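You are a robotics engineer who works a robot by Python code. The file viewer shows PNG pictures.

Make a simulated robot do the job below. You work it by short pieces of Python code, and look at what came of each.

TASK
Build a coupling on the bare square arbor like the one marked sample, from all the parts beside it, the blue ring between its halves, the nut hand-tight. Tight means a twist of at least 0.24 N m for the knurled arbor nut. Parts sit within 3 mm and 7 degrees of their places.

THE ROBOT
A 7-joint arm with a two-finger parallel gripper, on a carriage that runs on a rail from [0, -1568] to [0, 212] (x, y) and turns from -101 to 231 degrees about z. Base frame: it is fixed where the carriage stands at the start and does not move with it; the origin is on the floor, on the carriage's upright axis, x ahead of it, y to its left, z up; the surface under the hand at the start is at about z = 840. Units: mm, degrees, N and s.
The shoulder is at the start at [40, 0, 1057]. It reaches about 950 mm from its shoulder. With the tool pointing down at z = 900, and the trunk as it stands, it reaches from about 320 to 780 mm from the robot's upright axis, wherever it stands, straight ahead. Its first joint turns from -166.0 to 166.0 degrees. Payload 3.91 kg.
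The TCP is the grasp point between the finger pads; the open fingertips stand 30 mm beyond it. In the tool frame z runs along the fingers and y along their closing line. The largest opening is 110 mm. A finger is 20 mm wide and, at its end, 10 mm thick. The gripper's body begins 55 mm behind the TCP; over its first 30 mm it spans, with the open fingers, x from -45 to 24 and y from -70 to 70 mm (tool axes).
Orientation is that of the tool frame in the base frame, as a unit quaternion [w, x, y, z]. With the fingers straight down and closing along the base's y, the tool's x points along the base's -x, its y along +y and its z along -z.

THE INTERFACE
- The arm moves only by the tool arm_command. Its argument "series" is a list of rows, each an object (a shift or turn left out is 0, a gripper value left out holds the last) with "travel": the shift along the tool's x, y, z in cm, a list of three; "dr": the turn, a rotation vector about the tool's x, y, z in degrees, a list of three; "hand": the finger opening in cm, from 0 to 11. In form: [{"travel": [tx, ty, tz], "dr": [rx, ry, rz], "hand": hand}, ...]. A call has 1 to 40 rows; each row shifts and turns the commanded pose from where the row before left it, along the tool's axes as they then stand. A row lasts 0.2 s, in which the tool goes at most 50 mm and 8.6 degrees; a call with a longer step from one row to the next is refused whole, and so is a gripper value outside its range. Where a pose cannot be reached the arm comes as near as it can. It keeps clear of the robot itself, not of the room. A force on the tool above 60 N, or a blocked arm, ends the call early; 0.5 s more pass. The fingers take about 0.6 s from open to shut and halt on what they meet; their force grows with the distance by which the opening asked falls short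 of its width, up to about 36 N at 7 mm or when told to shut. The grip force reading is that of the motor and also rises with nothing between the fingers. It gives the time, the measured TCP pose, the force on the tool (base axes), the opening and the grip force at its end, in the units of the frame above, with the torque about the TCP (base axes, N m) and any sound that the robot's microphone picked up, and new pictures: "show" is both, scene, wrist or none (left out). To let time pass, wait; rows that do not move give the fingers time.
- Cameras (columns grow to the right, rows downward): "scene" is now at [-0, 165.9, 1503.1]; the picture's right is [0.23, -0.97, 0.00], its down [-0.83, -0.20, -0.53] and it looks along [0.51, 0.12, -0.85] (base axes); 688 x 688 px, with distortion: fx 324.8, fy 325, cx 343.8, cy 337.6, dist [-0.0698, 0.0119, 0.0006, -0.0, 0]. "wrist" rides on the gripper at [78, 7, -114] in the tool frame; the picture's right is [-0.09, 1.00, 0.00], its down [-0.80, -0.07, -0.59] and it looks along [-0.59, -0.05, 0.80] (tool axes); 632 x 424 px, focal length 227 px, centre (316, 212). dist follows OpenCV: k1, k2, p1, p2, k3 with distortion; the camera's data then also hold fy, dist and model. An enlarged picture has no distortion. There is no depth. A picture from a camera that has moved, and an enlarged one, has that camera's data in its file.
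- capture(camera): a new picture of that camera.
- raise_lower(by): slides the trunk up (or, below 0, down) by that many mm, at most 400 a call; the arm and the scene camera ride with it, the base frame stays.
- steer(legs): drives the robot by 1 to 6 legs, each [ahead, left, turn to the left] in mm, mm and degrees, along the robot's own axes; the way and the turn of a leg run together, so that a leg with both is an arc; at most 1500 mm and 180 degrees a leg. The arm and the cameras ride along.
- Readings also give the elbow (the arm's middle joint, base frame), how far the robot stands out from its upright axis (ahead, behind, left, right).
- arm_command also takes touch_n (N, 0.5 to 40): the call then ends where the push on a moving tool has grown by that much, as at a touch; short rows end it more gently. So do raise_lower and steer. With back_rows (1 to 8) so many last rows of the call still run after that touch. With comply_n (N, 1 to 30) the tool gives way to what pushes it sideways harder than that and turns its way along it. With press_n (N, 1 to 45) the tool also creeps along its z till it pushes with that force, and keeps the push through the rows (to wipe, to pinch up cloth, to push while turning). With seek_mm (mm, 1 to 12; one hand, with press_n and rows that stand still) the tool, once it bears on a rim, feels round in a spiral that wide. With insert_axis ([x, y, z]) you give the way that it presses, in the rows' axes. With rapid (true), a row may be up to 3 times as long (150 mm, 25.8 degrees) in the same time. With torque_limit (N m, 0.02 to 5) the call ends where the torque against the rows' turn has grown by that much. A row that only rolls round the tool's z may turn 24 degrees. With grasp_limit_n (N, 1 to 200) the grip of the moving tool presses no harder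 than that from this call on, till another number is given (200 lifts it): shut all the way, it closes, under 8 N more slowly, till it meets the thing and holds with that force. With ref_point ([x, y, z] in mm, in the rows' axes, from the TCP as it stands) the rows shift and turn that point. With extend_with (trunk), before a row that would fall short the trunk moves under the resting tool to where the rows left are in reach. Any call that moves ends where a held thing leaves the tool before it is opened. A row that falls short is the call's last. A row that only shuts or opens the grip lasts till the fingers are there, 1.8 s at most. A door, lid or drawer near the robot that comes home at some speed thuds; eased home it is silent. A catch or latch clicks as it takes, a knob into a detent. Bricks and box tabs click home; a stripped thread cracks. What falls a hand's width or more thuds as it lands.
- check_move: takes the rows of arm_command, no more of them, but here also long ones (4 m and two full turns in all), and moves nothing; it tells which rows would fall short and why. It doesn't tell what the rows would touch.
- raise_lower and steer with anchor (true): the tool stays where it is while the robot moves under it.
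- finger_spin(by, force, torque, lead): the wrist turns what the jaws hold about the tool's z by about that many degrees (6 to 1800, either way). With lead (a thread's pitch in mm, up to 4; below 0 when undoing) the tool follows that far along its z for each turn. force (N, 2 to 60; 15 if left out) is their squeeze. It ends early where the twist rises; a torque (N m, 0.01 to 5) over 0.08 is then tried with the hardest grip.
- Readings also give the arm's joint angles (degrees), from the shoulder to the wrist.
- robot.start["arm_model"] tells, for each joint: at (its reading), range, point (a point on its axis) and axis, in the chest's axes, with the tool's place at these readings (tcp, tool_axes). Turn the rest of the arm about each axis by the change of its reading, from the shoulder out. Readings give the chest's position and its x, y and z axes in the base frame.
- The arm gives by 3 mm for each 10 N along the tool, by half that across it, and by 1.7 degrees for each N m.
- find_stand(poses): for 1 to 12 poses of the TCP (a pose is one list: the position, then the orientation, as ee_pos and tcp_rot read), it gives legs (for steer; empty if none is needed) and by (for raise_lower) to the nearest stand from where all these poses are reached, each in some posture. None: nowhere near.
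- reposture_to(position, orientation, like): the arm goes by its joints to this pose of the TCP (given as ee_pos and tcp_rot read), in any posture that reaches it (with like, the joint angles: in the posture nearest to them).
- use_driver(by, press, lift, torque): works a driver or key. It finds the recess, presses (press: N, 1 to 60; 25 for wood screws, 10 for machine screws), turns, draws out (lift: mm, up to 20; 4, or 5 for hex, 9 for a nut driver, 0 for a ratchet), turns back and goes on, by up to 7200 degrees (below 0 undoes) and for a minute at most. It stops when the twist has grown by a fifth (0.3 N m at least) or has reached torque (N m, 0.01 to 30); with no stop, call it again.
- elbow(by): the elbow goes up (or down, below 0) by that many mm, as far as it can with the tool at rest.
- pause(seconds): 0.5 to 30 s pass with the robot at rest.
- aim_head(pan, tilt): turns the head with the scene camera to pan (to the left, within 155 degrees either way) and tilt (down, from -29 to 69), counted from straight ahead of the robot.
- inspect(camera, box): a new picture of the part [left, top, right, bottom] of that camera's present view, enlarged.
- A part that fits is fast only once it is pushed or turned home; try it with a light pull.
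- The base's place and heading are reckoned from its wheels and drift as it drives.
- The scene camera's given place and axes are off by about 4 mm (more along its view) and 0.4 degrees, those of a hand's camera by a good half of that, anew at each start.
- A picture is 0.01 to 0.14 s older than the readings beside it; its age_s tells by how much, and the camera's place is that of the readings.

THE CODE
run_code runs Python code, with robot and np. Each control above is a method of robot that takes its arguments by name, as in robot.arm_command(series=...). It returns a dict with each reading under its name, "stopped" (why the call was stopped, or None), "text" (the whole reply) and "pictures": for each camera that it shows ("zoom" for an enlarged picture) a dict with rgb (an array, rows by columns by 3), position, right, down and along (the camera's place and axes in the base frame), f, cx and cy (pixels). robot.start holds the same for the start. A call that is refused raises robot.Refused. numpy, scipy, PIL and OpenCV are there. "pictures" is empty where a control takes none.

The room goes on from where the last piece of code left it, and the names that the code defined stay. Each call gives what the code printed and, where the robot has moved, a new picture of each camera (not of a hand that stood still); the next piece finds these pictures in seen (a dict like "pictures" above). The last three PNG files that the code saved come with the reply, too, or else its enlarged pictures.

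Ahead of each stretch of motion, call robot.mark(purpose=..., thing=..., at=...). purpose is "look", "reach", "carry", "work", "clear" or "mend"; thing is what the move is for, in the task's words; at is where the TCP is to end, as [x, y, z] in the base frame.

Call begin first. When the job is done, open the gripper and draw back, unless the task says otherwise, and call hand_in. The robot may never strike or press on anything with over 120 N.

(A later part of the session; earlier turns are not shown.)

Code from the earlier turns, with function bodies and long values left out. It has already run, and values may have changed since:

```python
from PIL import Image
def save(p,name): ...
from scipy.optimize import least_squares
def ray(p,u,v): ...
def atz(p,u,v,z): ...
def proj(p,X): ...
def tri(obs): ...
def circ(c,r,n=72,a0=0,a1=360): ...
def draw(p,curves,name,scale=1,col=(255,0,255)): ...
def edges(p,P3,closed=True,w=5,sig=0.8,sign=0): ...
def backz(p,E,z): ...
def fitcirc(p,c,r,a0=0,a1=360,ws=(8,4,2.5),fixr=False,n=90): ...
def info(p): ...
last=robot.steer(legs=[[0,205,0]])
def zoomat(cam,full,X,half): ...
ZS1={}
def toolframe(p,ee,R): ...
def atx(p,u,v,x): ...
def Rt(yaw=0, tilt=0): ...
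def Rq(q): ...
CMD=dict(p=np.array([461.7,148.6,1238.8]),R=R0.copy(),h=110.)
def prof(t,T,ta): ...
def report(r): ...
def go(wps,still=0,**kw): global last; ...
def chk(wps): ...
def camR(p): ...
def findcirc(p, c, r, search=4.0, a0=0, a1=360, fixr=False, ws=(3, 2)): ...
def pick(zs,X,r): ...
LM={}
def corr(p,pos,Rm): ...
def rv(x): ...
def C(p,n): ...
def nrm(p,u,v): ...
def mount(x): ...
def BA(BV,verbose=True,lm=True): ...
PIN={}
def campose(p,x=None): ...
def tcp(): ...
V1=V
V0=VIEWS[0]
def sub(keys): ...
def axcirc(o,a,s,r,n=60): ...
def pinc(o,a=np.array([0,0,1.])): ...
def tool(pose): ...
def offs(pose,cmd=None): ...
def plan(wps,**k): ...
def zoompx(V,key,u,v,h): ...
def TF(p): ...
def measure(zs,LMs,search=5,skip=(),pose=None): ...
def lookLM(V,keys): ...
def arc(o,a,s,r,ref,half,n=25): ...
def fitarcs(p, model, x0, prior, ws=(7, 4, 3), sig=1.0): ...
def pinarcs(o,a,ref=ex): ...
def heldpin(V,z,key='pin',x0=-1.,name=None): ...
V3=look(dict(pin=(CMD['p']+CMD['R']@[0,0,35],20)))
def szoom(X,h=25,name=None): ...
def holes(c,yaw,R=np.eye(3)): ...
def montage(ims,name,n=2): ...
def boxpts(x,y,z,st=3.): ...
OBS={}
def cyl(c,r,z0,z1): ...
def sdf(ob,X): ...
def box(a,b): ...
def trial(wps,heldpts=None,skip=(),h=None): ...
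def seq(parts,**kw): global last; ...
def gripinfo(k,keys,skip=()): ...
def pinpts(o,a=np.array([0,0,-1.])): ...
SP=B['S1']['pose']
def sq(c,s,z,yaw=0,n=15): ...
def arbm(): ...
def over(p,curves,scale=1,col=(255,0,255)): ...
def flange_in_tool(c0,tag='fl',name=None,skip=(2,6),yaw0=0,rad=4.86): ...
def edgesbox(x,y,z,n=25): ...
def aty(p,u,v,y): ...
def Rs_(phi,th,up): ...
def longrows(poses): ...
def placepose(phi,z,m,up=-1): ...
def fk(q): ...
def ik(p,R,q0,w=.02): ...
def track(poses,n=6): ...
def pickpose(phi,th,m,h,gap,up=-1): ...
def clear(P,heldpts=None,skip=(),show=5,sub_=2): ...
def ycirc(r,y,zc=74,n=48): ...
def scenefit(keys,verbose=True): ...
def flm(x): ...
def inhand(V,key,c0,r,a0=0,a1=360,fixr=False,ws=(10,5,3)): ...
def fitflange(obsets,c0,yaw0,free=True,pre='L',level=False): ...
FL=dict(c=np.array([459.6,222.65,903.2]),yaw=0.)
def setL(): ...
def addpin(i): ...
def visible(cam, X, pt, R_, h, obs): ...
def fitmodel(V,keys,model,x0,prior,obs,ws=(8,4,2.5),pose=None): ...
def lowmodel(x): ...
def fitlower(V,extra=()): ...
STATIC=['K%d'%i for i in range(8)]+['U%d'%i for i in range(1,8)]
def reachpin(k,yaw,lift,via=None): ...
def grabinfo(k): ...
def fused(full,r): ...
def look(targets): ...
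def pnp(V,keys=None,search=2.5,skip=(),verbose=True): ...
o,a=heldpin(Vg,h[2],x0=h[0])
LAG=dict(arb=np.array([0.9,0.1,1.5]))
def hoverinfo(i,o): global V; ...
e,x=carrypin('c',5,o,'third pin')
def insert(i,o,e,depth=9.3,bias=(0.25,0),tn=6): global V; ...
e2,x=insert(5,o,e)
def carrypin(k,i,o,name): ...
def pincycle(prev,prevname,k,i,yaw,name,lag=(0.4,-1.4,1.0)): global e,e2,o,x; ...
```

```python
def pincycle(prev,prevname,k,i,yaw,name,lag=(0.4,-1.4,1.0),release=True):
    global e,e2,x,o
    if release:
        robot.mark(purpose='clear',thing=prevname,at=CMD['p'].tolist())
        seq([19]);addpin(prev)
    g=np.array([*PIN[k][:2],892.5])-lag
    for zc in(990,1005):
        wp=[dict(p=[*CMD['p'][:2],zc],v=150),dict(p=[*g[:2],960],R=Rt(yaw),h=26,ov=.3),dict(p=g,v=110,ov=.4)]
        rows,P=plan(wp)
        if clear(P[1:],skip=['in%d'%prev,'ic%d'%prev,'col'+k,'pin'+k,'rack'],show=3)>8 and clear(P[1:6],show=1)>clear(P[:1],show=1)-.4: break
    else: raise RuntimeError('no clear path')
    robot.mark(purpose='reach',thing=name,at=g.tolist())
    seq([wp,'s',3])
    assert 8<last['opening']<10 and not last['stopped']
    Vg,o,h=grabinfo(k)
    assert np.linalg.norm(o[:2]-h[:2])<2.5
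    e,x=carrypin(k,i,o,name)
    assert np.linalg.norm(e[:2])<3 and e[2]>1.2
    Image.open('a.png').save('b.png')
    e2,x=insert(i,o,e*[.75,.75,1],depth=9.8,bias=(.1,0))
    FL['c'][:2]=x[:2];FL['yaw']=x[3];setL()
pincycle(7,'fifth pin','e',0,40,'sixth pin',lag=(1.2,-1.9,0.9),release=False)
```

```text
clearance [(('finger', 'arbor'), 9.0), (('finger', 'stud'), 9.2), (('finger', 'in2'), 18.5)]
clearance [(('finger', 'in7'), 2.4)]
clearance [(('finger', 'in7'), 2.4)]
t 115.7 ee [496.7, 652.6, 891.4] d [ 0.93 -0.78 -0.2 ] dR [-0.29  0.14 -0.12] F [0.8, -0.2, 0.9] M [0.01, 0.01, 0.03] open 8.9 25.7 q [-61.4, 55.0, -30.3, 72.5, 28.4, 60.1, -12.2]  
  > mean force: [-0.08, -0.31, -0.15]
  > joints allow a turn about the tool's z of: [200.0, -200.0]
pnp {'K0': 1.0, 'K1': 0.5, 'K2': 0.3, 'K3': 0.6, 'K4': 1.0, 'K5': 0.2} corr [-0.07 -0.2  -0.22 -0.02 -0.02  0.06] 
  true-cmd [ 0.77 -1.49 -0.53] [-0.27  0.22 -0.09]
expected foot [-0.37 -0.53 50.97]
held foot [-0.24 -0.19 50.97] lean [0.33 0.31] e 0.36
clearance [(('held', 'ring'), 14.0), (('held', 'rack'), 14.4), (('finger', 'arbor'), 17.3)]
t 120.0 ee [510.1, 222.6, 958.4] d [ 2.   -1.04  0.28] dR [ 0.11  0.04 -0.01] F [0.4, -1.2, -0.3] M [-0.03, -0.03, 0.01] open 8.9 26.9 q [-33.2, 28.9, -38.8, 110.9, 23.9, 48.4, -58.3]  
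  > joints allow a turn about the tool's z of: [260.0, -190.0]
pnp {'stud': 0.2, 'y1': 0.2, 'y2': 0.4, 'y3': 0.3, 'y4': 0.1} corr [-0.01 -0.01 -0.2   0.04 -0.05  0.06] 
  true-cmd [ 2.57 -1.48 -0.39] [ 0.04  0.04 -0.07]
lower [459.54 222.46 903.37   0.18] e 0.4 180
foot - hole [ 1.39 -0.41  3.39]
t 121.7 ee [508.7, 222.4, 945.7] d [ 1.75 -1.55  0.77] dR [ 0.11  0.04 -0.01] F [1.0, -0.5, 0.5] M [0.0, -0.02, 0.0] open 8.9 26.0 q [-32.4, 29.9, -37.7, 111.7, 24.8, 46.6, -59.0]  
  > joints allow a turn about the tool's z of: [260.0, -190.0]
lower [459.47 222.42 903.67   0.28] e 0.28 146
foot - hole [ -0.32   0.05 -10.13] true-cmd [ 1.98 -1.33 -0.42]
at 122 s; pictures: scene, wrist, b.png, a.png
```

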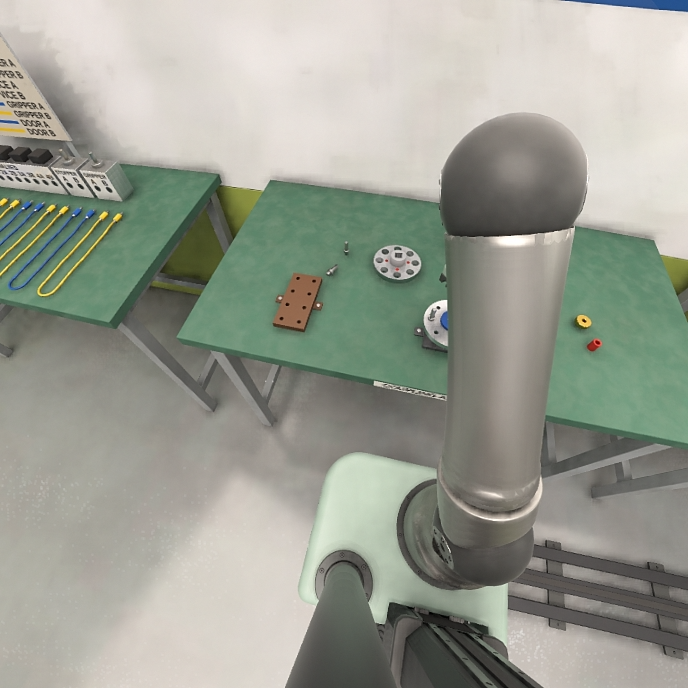

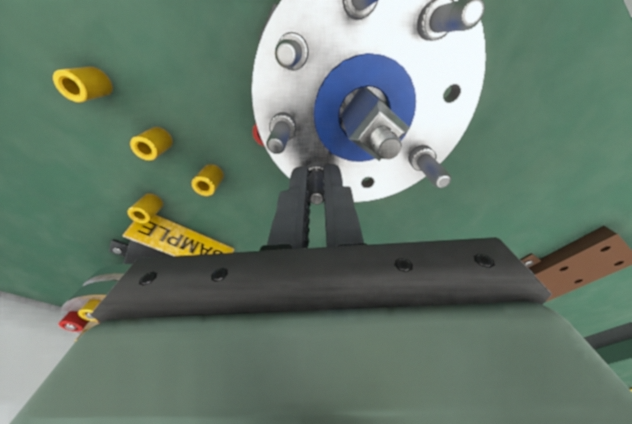

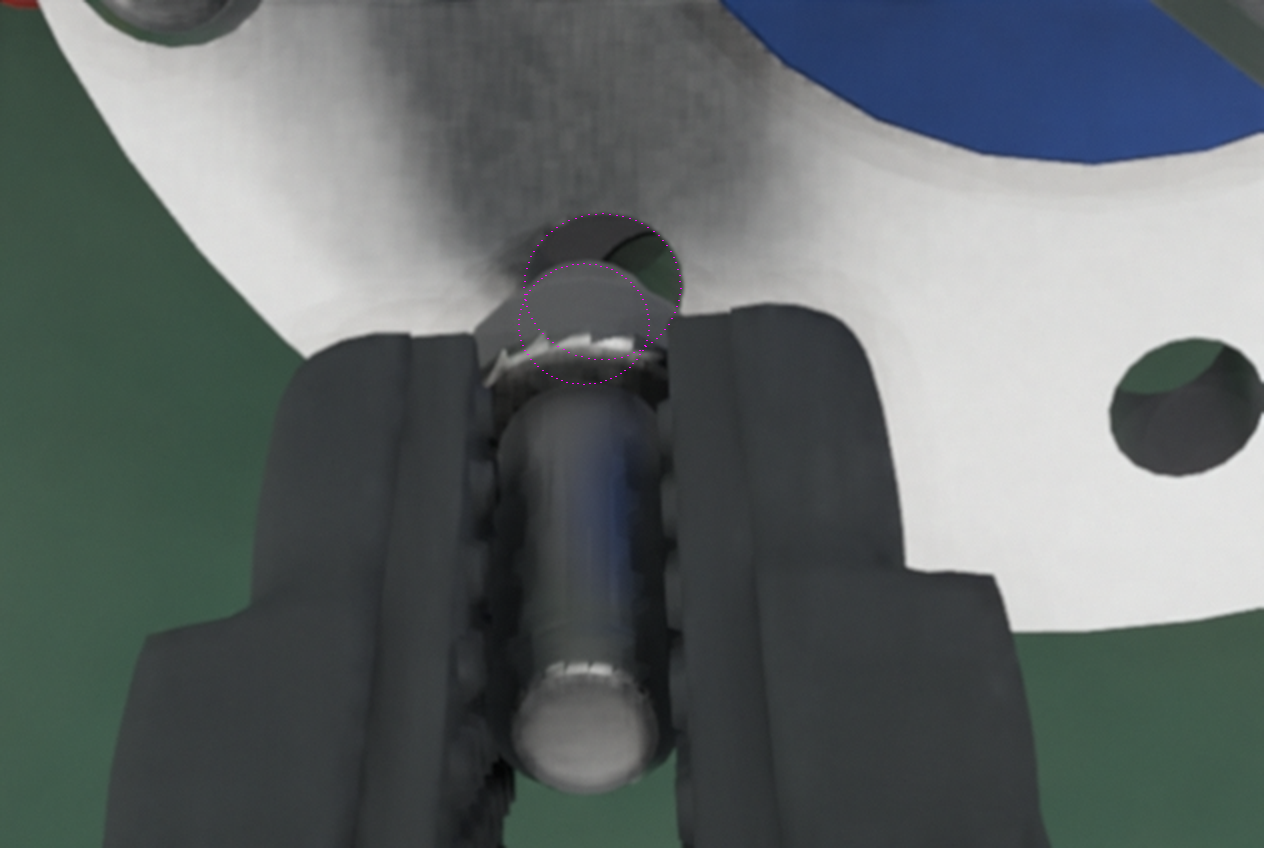

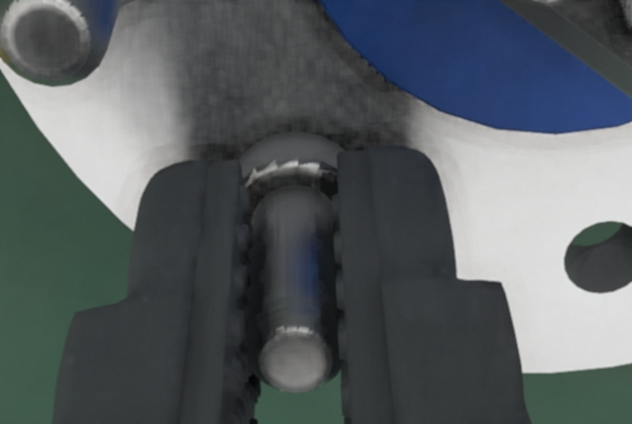

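```python
print(robot.check_move(series=longrows([(np.array([*CMD['p'][:2],990]),Rt(40)),(np.array([*PIN['g'][:2],960]),Rt(40)),(np.array([*PIN['g'][:2],892]),Rt(40)),(np.array([*PIN['g'][:2],1002]),Rt(40))]))['text'])
_grab=grabinfo
def grabinfo(k):
    global VLY
    V,o,h=_grab(k)
    fc=corr(V['full'],*V['fit']);V['z']['ly']=zoomat('wrist',fc,np.array([604.6,544.6,847]),50);VLY=V;save(V['z']['ly'],'c.png')
    return V,o,h
LAG['arb']=np.array([1.8,-1.3,0.0])
pincycle(0,'sixth pin','g',1,40,'seventh pin',lag=(1.2,-1.5,0.0))
grabinfo=_grab
```

```text
every row is in reach
t 122.2 ee [508.6, 222.3, 945.6] d [ 1.65 -1.65  0.67] dR [ 0.07  0.15 -0.01] F [0.5, 0.6, 0.3] M [0.01, 0.0, 0.01] open 18.9 0.1 q [-32.4, 30.0, -37.7, 111.7, 24.8, 46.7, -58.9]  
  > mean force: [0.19, -0.23, 0.77]
  > joints allow a turn about the tool's z of: [260.0, -190.0]
clearance [(('finger', 'arbor'), 15.0), (('finger', 'in7'), 17.9), (('finger', 'stud'), 22.3)]
clearance [(('finger', 'in0'), 2.0)]
clearance [(('finger', 'in0'), 2.0)]
t 126.8 ee [680.9, 522.0, 892.6] d [ 1.36 -1.12  0.1 ] dR [-0.12  0.32 -0.01] F [-0.6, -0.2, -0.3] M [0.01, 0.0, 0.0] open 8.6 25.9 q [-36.8, 69.2, -31.4, 41.8, 30.3, 74.8, -24.3]  
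  > mean force: [-0.14, 0.01, 0.22]
  > joints allow a turn about the tool's z of: [200.0, -160.0]
pnp {'K0': 1.0, 'K1': 1.0, 'U1': 0.5, 'U2': 0.4} corr [ 0.06 -0.12 -0.03  0.04  0.02  0.03] 
  true-cmd [ 1.95 -0.81 -0.59] [-0.17  0.42 -0.03]
expected foot [ 0.63 -0.17 51.82]
held foot [ 1.41 -0.01 51.82] lean [-0.06  0.08] e 0.26
clearance [(('finger', 'in2'), 13.1), (('held', 'ring'), 15.2), (('finger', 'in0'), 18.3)]
t 131.3 ee [495.6, 258.9, 960.0] d [ 1.67 -1.26  0.33] dR [ 0.07  0.15 -0.01] F [-0.8, -0.4, 0.6] M [0.04, 0.01, -0.01] open 8.6 26.9 q [-39.3, 27.5, -40.2, 113.0, 23.7, 48.0, -53.9]  
  > joints allow a turn about the tool's z of: [260.0, -190.0]
pnp {'stud': 0.2, 'y1': 0.2, 'y2': 0.3, 'y3': 0.2, 'y4': 0.1} corr [-0.61  0.02  0.18  0.   -0.08  0.05] 
  true-cmd [ 1.45 -1.93  0.18] [ 0.03  0.27 -0.03]
lower [459.48 222.49 903.45   0.32] e 0.31 112
foot - hole [-0.57 -0.7   4.59]
t 133.7 ee [494.3, 259.3, 945.8] d [ 0.04 -1.38  0.52] dR [ 0.   -0.   -0.01] F [0.0, 0.2, -0.6] M [-0.03, 0.01, 0.06] open 8.6 26.1 q [-38.4, 28.7, -38.9, 113.8, 24.8, 45.9, -54.7]  
  > joints allow a turn about the tool's z of: [260.0, -190.0]
lower [459.46 222.57 903.57   0.36] e 0.3 92
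foot - hole [ -0.74  -0.01 -10.09] true-cmd [ 0.77 -1.64  0.02]
at 134 s; pictures: scene, wrist, c.png, b.png, a.png
```

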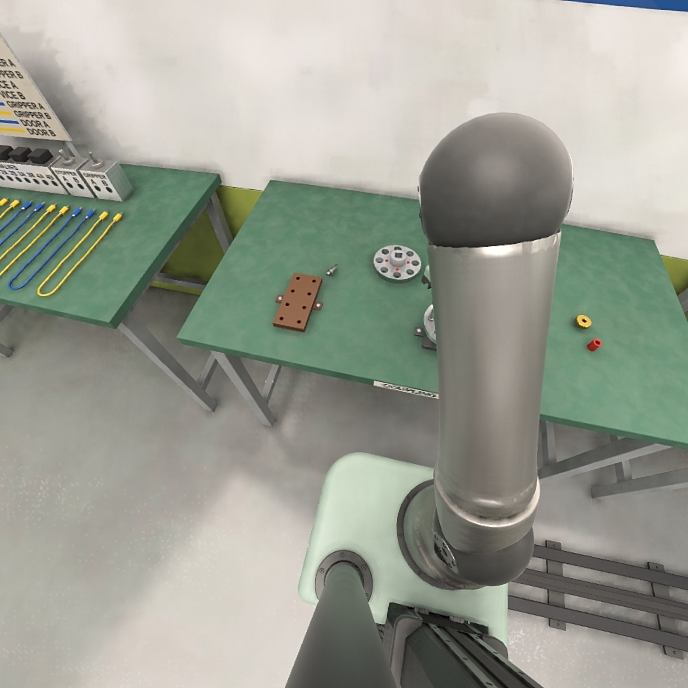

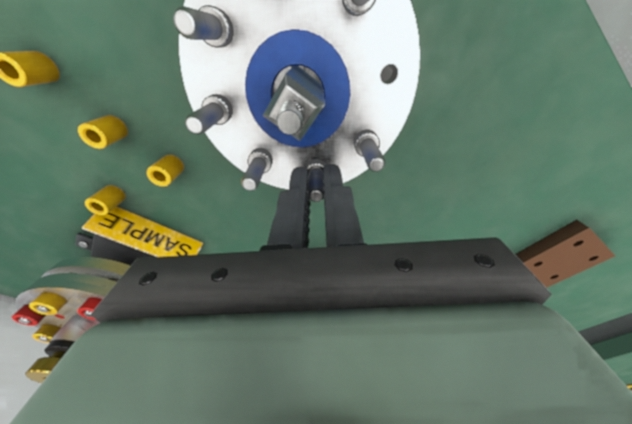

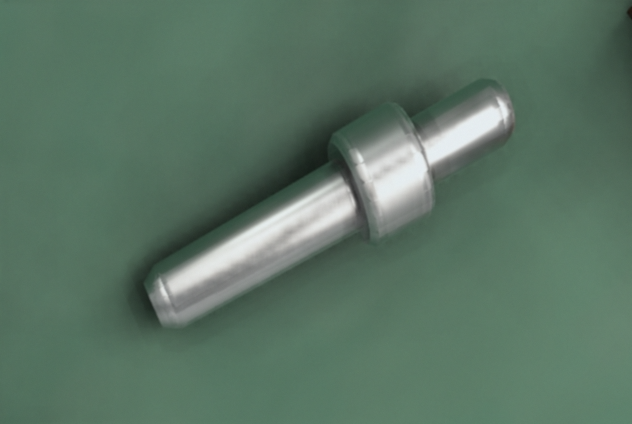

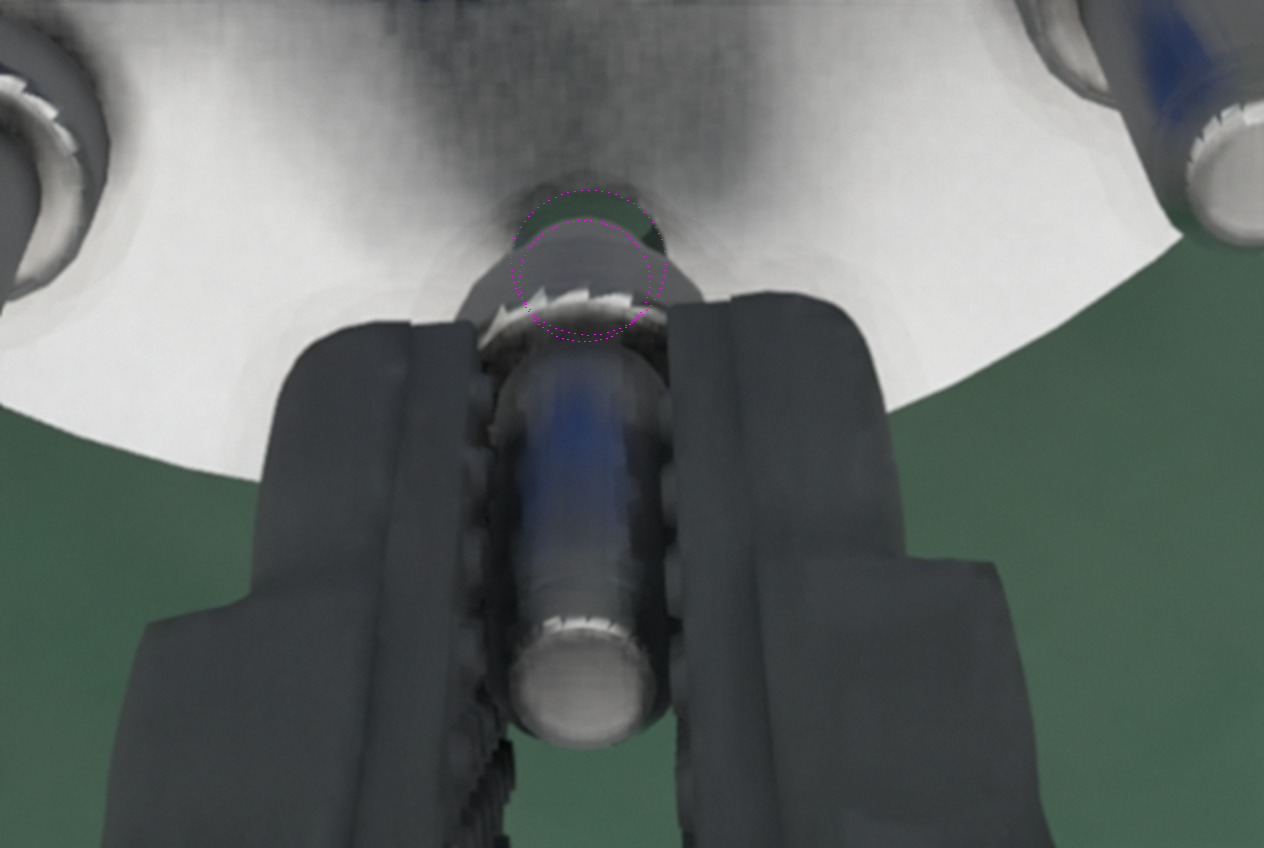

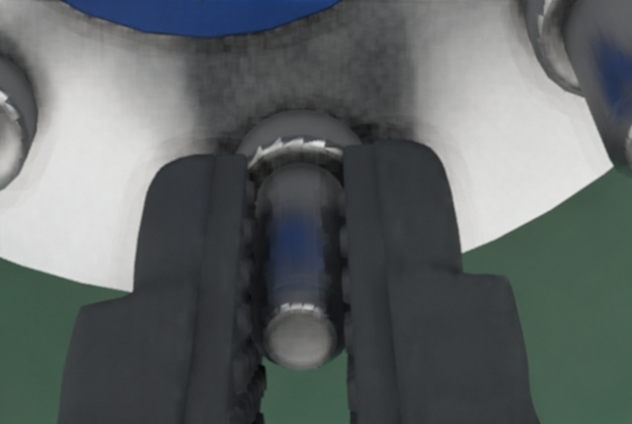

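```python
PROF=[(0,3.9),(1,4.5),(10,4.5),(10,7.1),(10.6,7.7),(17.4,7.7),(18,7.1),(18,5),(44.3,5),(46,3.6)]
def sil(cam,o,a,s0,s1,r,n=14):
    m=o+a*(s0+s1)/2;v=cam-m;v-=a*(v@a);D=np.linalg.norm(v);v/=D;w=np.cross(a,v);c=r/D;sn=np.sqrt(1-c*c)
    s=np.linspace(s0,s1,n)[:,None]
    return [o+s*a+r*(c*v+k*sn*w) for k in(-1,1)]
def lypose(x):
    sl=np.radians(5.7);a=np.array([np.cos(np.radians(x[2]))*np.cos(sl),np.sin(np.radians(x[2]))*np.cos(sl),-np.sin(sl)])
    return np.array([x[0],x[1],840.1+7.66+17.3*np.sin(sl)]),a
ply=corr(VLY['z']['ly'],*VLY['fit']);cam=ply['position']
def lymodel(x):
    o,a=lypose(x);up=np.array([0,0,1.])
    return sil(cam,o,a,20,43,5)+sil(cam,o,a,2,9,4.5,6)+sil(cam,o,a,11.5,16.5,7.7,5)+[arc(o,a,0,3.9,-up,70,12),arc(o,a,46,3.6,up,70,12)]
a_=atz(ply,506,103,849.5);b_=atz(ply,153,302,844.9);print(a_,b_,np.linalg.norm(a_-b_))
xl,e,_=fitarcs(ply,lymodel,[a_[0],a_[1],np.degrees(np.arctan2(*(b_-a_)[[1,0]]))],lambda x:np.zeros(0),ws=(6,4,3));print(xl,e)
LYo,LYa=lypose(xl)
Image.fromarray(np.vstack([np.array(over(p,[axcirc(LYo,LYa,s,r) for s,r in PROF],2)) for p in(ply,C(V1['z']['ly'],'V1'))])).save('a.png')
az=xl[2]
for camup in(1,0):
  for t in(15,25,32):
    Rp=Rt(az+180,-t) if camup else Rt(az,t)
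    tip=LYo+LYa*31;tip[2]=841.2+10*np.sin(np.radians(t));gp=tip-30*Rp[:,2]
    oh=Rp.T@(LYo-gp);ah=Rp.T@LYa
    for psi in(-55,-75):
        tl=95.7-t;Ri=Rt(psi+180,tl) if camup else Rt(psi,-tl)
        pi=LM['L3']['X']-[0,0,10]-Ri@oh
        ps=[(np.array([*CMD['p'][:2],990]),Rt(40)),((gp+CMD['p'])/2+[0,0,60],Rt((40+az+180)/2 if camup else (40+az)/2)),(gp-45*Rp[:,2],Rp),(gp,Rp),(gp+[0,0,60],Rp),(pi+[0,0,50],Ri),(pi,Ri)]
        print(camup,t,psi,(Ri@ah).round(2),robot.check_move(series=longrows(ps))['text'][:150])
```

```text
[582.68 553.08 849.5 ] [626.   534.93 844.9 ] 47.19288261619494
[582.3  553.34 -23.19] 0.634291307124925
1 15 -55 [0. 0. 1.] every row is in reach
1 15 -75 [0. 0. 1.] every row is in reach
1 25 -55 [0. 0. 1.] every row is in reach
1 25 -75 [0. 0. 1.] every row is in reach
1 32 -55 [0. 0. 1.] would fall short: row 3 (row 3: the arm is stretched; short by 12.0 mm and 5.0 degrees; another posture of the arm reaches the last pose; with extend_
1 32 -75 [0. 0. 1.] would fall short: row 3 (row 3: the arm is stretched; short by 12.0 mm and 5.0 degrees; another posture of the arm reaches the last pose; with extend_
0 15 -55 [0. 0. 1.] every row is in reach
0 15 -75 [0. 0. 1.] every row is in reach
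0 25 -55 [0. 0. 1.] every row is in reach
0 25 -75 [0. 0. 1.] every row is in reach
0 32 -55 [-0.  0.  1.] would fall short: row 3, 6, 7 (row 3: the arm is stretched; short by 16.0 mm and 4.0 degrees; another posture of the arm reaches the last pose; with e
0 32 -75 [0. 0. 1.] would fall short: row 3 (row 3: the arm is stretched; short by 16.0 mm and 4.0 degrees; another posture of the arm reaches the last pose; with extend_
at 134 s; pictures: scene, wrist, a.png
```

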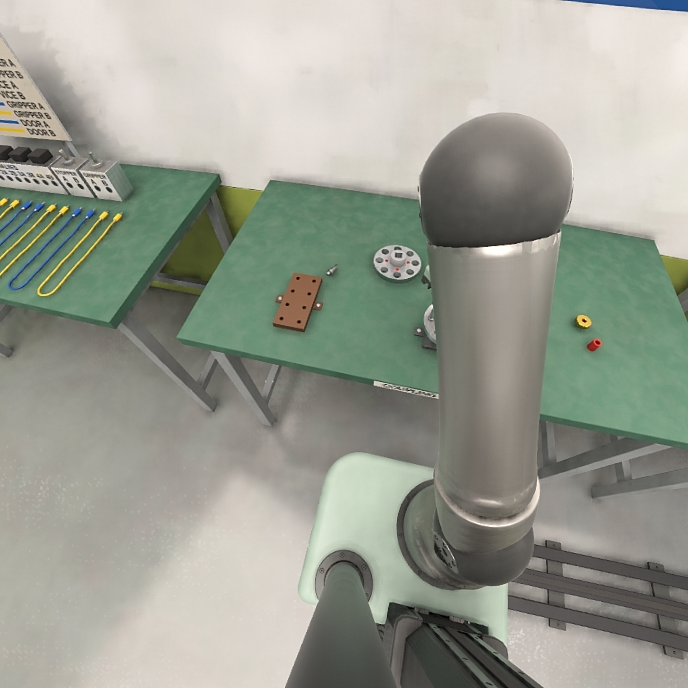

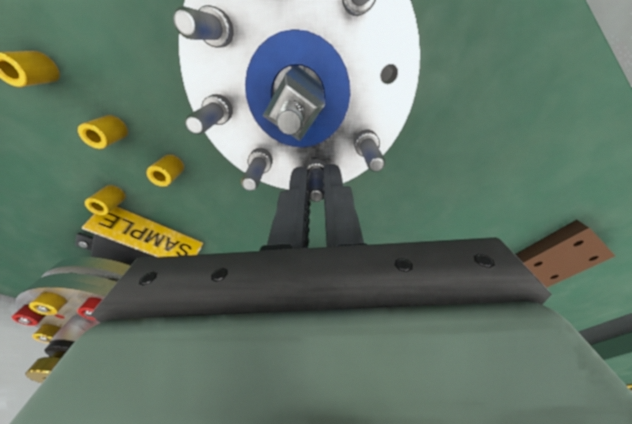

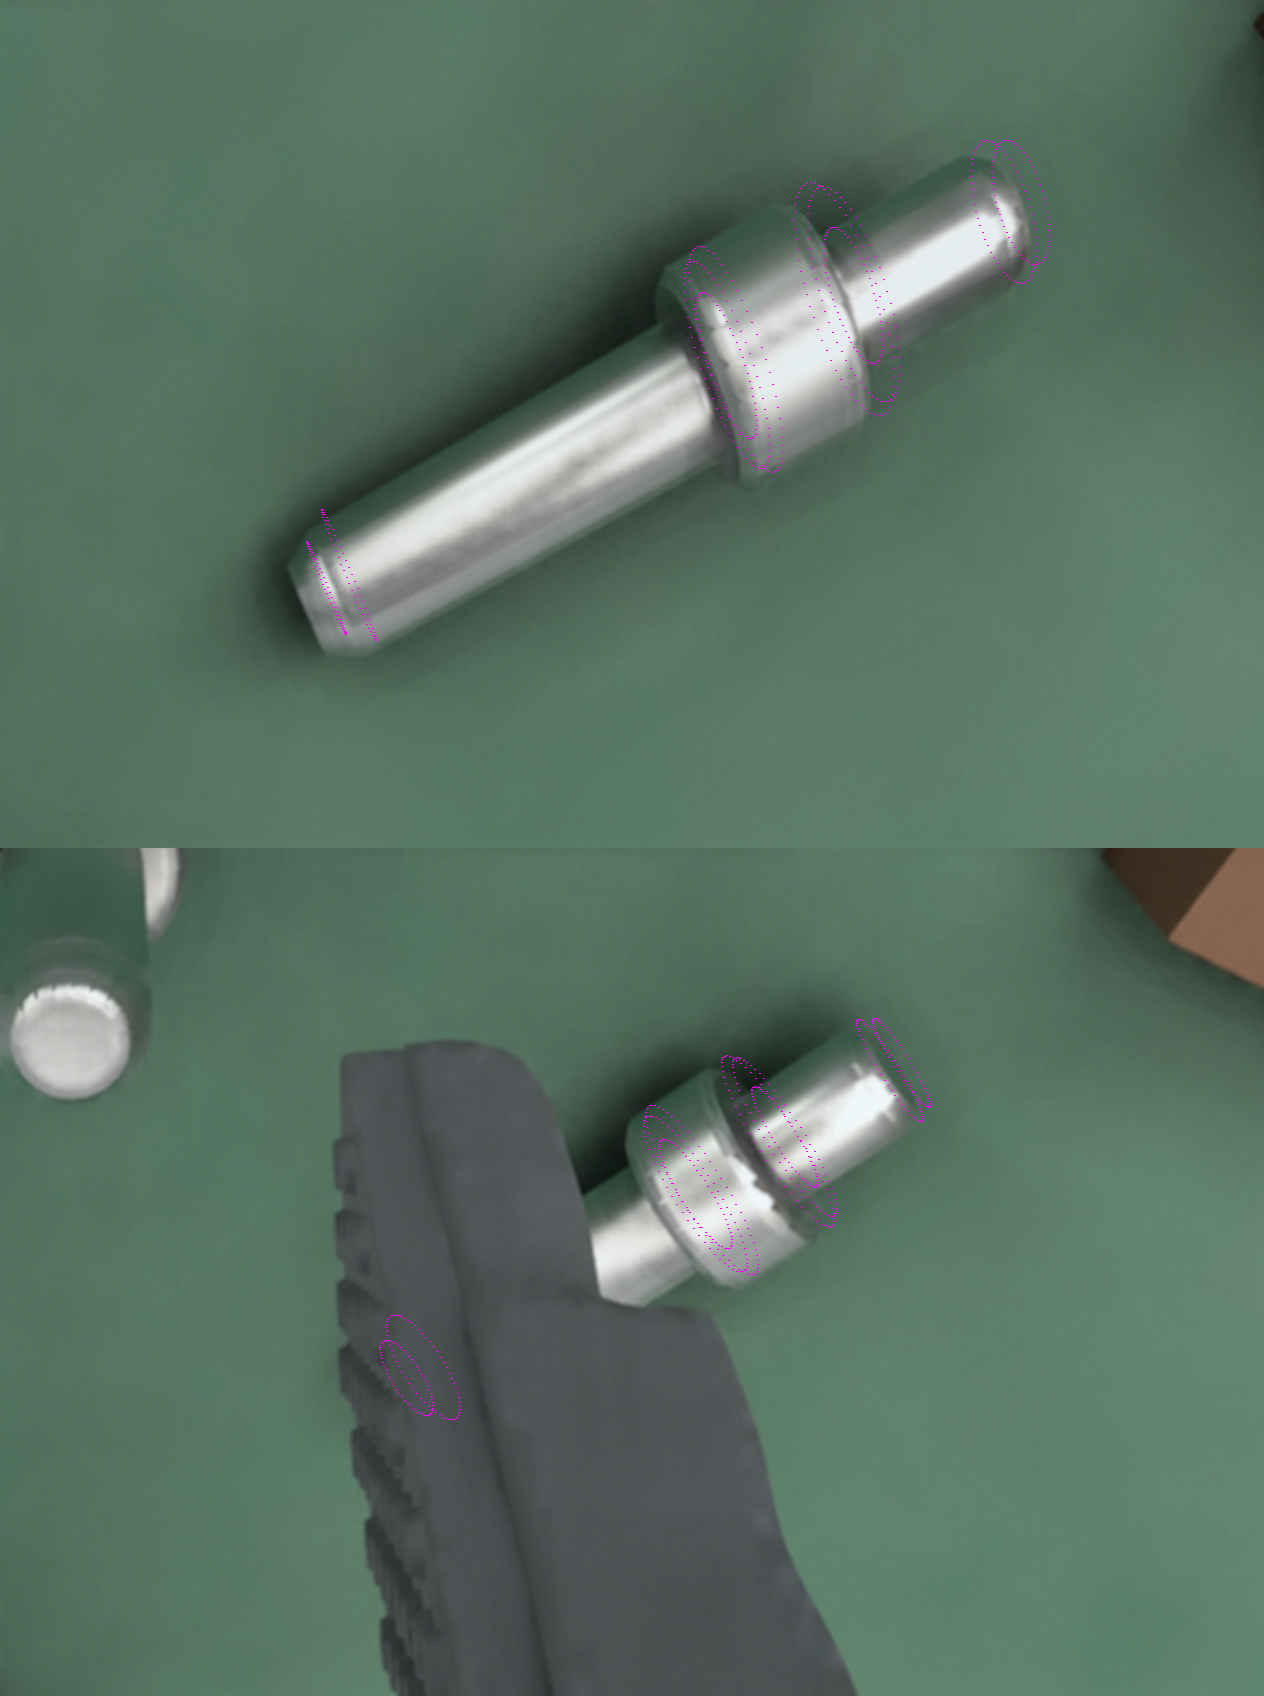

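```python
def lyp(x):
    sl=np.radians(x[4]);a=np.array([np.cos(np.radians(x[3]))*np.cos(sl),np.sin(np.radians(x[3]))*np.cos(sl),-np.sin(sl)])
    return np.array(x[:3]),a
views=[(ply,0),(C(V1['z']['ly'],'V1'),1),(C(V0['z']['pins'],'V0'),0),(C(ZS1['pins'],'S1'),0),(C(V3['z']['pin'],'V3'),2)][:4]
def lym(x,p,part):
    o,a=lyp(x);cam=p['position'];v=cam-o
    L=sil(cam,o,a,2,9,4.5,6)+sil(cam,o,a,11.5,16.5,7.7,6)
    ref=-v if v@a>0 else v
    L+=[arc(o,a,0,3.9,-v,60,10)] if True else []
    if part==0: L+=sil(cam,o,a,20,43,5)+[arc(o,a,46,3.6,-v,60,10)]
    return L
x=np.r_[LYo+1.6*LYa,xl[2],5.7]
for w in(4,3,2):
    D=[[edges(p,c,closed=False,w=w,sig=.9)[0] for c in lym(x,p,pa)] for p,pa in views]
    def res(x):
        r=[]
        for (p,pa),Es in zip(views,D):
            for c,E in zip(lym(x,p,pa),Es):
                if len(E)==0: continue
                uv=proj(p,c);t=np.gradient(uv,axis=0);nn=np.stack([t[:,1],-t[:,0]],1);nn/=np.linalg.norm(nn,axis=1)[:,None]
                j=np.linalg.norm(E[:,None]-uv[None],axis=2).argmin(1);r.append(((E-uv[j])*nn[j]).sum(1)/.8)
        return np.concatenate(r)
    s=least_squares(res,x,loss='cauchy');x=s.x
print(x,np.median(np.abs(s.fun)))
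LYo,LYa=lyp(x);xly=x;print('axis height at collar edge, shaft end',(LYo+17.4*LYa)[2]-840.1,(LYo+44.3*LYa)[2]-840.1)
ims=[np.array(over(p,[axcirc(LYo,LYa,s,r) for s,r in PROF],2)) for p,_ in views]
Image.fromarray(np.vstack([ims[0][100:700],ims[1][100:560],ims[2][150:550]])).save('a.png')
```

```text
[583.98 552.98 848.71 -24.25   3.36] 0.5159722189017564
axis height at collar edge, shaft end 7.592241283516387 6.015644380702042
at 134 s; pictures: a.png
```

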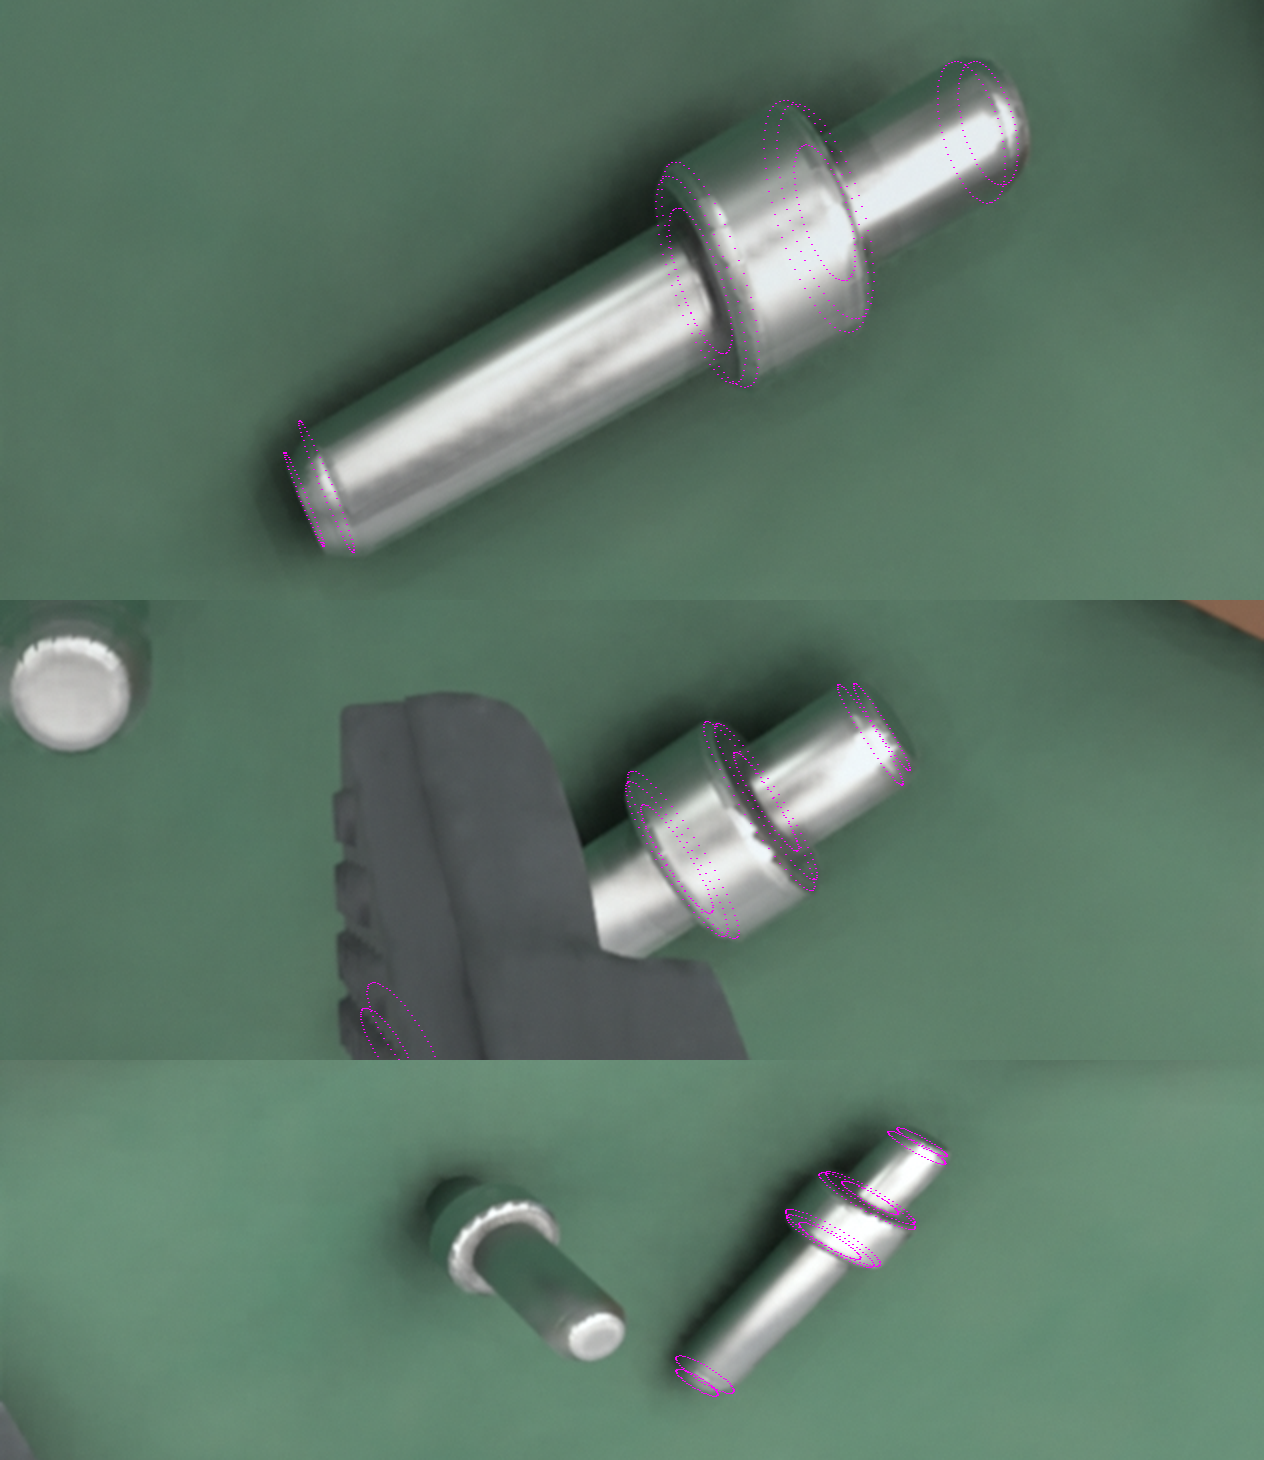

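```python
LYo,LYa=lyp(np.r_[xly[0],xly[1],840.1+7.6+17.4*np.sin(np.radians(5)),xly[3],5.0])
robot.mark(purpose='clear',thing='seventh pin',at=CMD['p'].tolist())
seq([19]);addpin(1)
az=xly[3];TP=25;Rp=Rt(az+180,-TP)
tip=LYo+LYa*30.6;tip[2]=841.3+10*np.sin(np.radians(TP));gp=tip-30*Rp[:,2]
OBS['ly']=cyl(LYo+14*LYa,9,840,855.5)
hv=gp+[0,0,16]-np.array([1.5,-1,0])
wp=[dict(p=[*CMD['p'][:2],992],v=150),dict(p=(hv+CMD['p'])/2*[1,1,0]+[0,0,975],R=Rt(100,-5),h=26,ov=.3,w=40),dict(p=hv+[0,0,30],R=Rp,ov=.55,w=40),dict(p=hv,v=70,ov=.5)]
rows,P=plan(wp);chk(wp);clear(P[:6],show=2)
if clear(P[1:],skip=['in1','ic1'])>6:
    robot.mark(purpose='reach',thing='the lying pin',at=gp.tolist())
    seq([wp])
    V=look(dict(ly=(LYo+23*LYa,30)));pnp(V,STATIC)
    over(corr(V['z']['ly'],*V['fit']),[axcirc(LYo,LYa,s,r) for s,r in PROF],2).save('a.png')
```

```text
t 134.3 ee [495.6, 259.1, 945.5] d [ 1.34 -1.58  0.22] dR [ 0.   -0.   -0.01] F [-0.4, 0.4, 0.5] M [-0.02, 0.0, -0.01] open 18.8 0.0 q [-38.3, 28.8, -38.8, 113.9, 24.9, 45.7, -54.8]  
  > mean force: [-0.08, 0.27, 0.31]
  > joints allow a turn about the tool's z of: [260.0, -190.0]
24 every row is in reach
clearance [(('finger', 'in1'), 2.4), (('finger', 'ic1'), 7.3)]
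clearance [(('finger', 'in2'), 9.5), (('finger', 'ly'), 10.9), (('finger', 'in0'), 14.1), (('finger', 'table'), 17.2), (('finger', 'ic2'), 24.2)]
t 139.5 ee [623.3, 536.7, 888.0] d [ 1.46  0.44 -0.72] dR [-0.09  0.08 -0.21] F [0.5, 0.2, 0.3] M [-0.01, -0.04, -0.01] open 25.6 0.1 q [-24.4, 70.4, -1.1, 37.6, 19.3, 89.4, -134.8]  
  > joints allow a turn about the tool's z of: [320.0, -40.0]
pnp {'K1': 0.2} corr [-0.36 -0.67  0.15 -0.01  0.03  0.06] 
  true-cmd [ 0.93 -1.   -0.8 ] [-0.35  0.   -0.09]
at 140 s; pictures: scene, wrist, a.png
```

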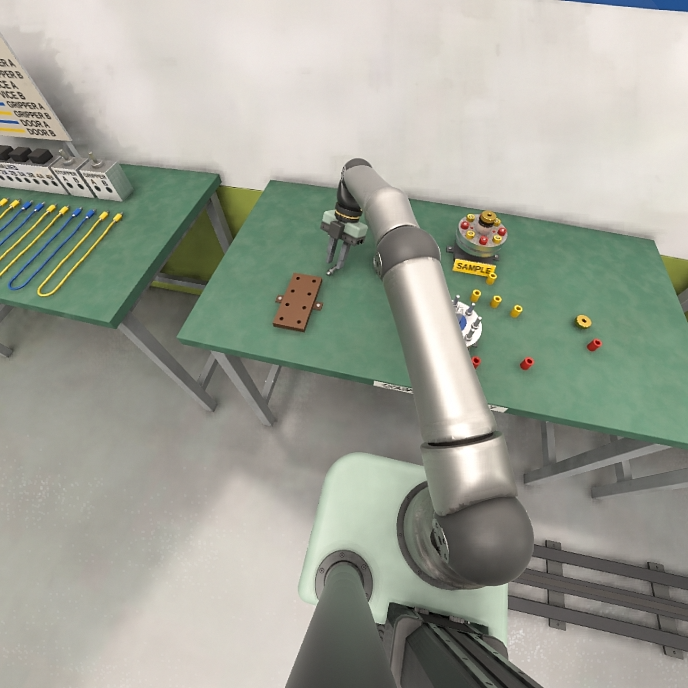

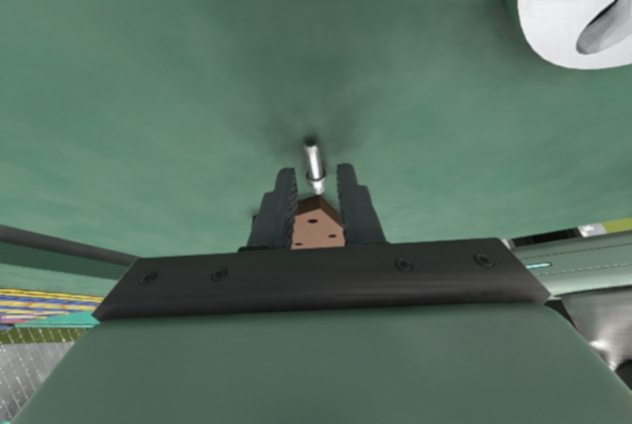

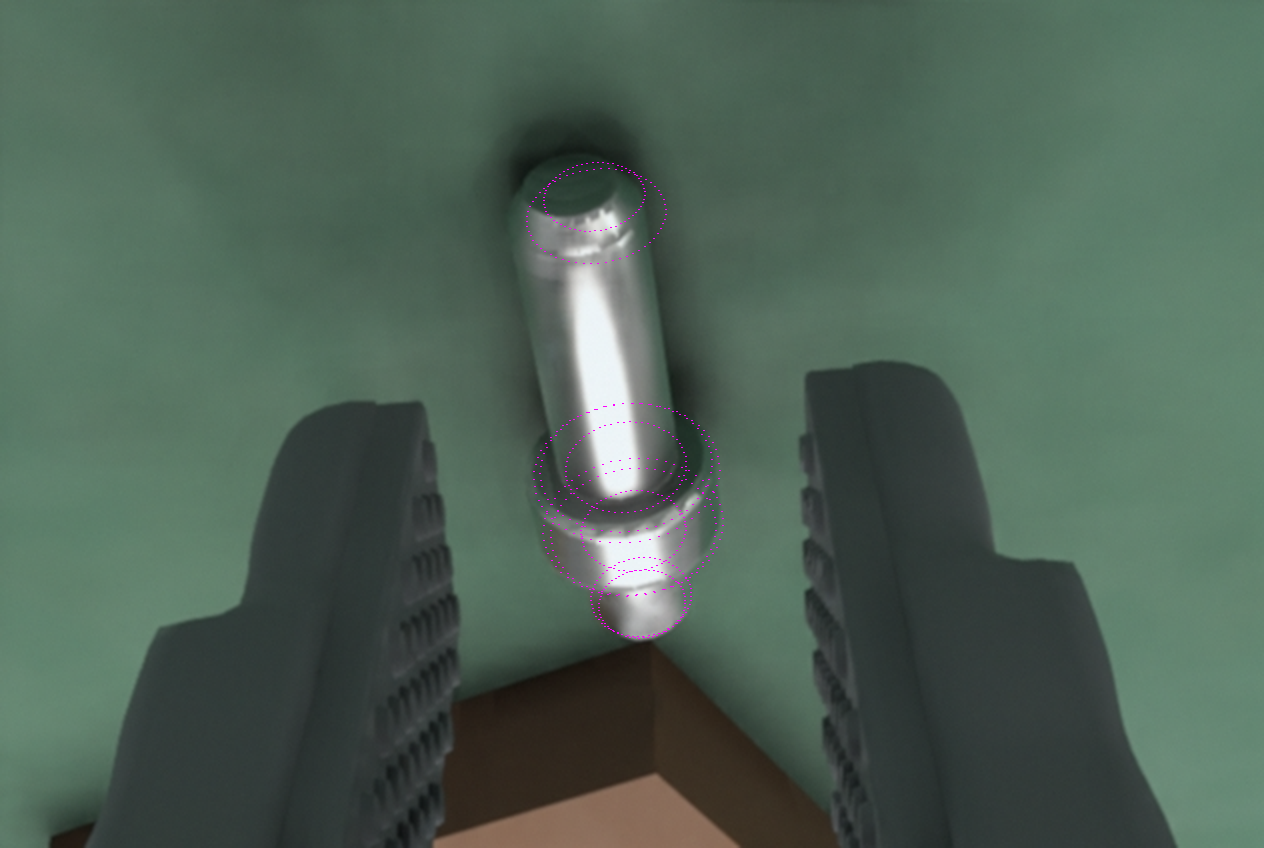

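```python
VL2=V;pl2=corr(V['z']['ly'],*V['fit'])
t_,e=tri([(ply,152,302),(pl2,285,93)]);print(t_,e)
o_,e=tri([(ply,499,109),(pl2,321,303),(views[1][0],445,113)]);print(o_,e)
a=t_-o_;L_=np.linalg.norm(a);a/=L_;print(L_,np.degrees(np.arctan2(a[1],a[0])),np.degrees(np.arcsin(-a[2])))
LYo,LYa=t_-46*a,a
Image.fromarray(np.vstack([np.array(over(p,[axcirc(LYo,LYa,s,r) for s,r in PROF],2))[100:700] for p in(ply,pl2)])).save('a.png')
```

```text
[626.15 535.52 843.68] [0.27, 0.27]
[583.5  553.18 849.2 ] [0.09, 0.03, 0.12]
46.491491436006385 -22.490431998018845 6.819484164294653
at 140 s; pictures: a.png
```

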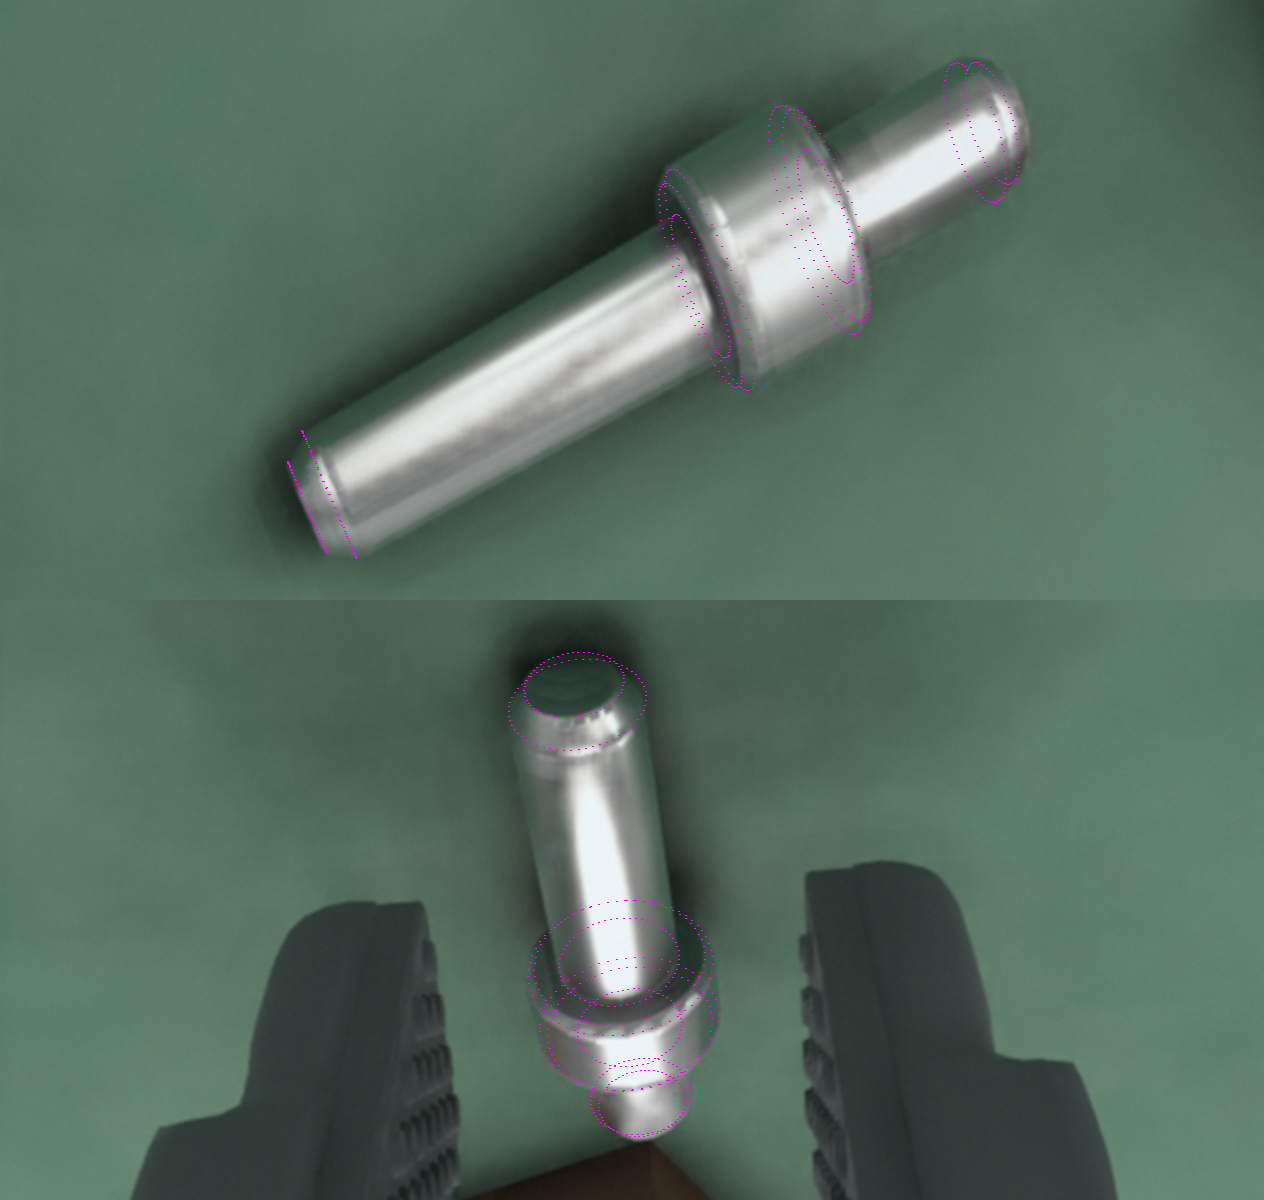

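```python
az=-22.6;LYo,LYa=lyp(np.r_[583.7,553.1,840.1+7.6+17.4*np.sin(np.radians(5.6)),az,5.6])
Rp=Rt(az+180,-TP);tip=LYo+LYa*30.8;tip[2]=841.3+10*np.sin(np.radians(TP));gp=tip-30*Rp[:,2]
d,_=offs(VL2['fit']);d[2]+=0.3
seq([[dict(p=gp-d,R=Rp,v=24,ta=.2,h=20)],'s'],touch_n=4)
if not last['stopped']:
    seq([3])
V=look(dict(ly=(LYo+23*LYa,26)));pnp(V,STATIC);VL3=V
pt,R_=tool(V['fit']);oh=R_.T@(LYo-pt);ah=R_.T@LYa;print(oh,ah,'low corner',(pt+R_@[10,0,30])[2]-840.1)
over(corr(V['z']['ly'],*V['fit']),[axcirc(LYo,LYa,s,r) for s,r in PROF],2).save('a.png')
SPn=SP;szoom(LYo+20*LYa,12,'b.png')
```

```text
t 140.9 ee [622.6, 536.0, 873.5] d [-0.18 -1.44  0.29] dR [-0.18  0.13 -0.16] F [-0.2, 0.5, 0.3] M [-0.02, -0.03, 0.03] open 19.8 0.0 q [-24.5, 72.6, -0.9, 35.4, 18.6, 89.7, -136.1]  
  > joints allow a turn about the tool's z of: [320.0, -40.0]
t 141.8 ee [622.7, 536.0, 873.3] d [-0.08 -1.44  0.09] dR [-0.18  0.13 -0.16] F [0.5, -0.6, 0.0] M [-0.01, -0.01, -0.01] open 9.0 26.1 q [-24.5, 72.6, -0.9, 35.5, 18.6, 89.7, -136.1]  
  > mean force: [0.13, -0.25, -0.04]
  > joints allow a turn about the tool's z of: [320.0, -40.0]
pnp {} corr [0. 0. 0. 0. 0. 0.] 
  true-cmd [ 0.73 -0.87 -0.42] [-0.36 -0.09 -0.1 ]
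[-29.33  -0.    39.31] [ 0.94 -0.   -0.33] low corner 1.2667047370175624
at 142 s; pictures: scene, wrist, a.png, b.png
```

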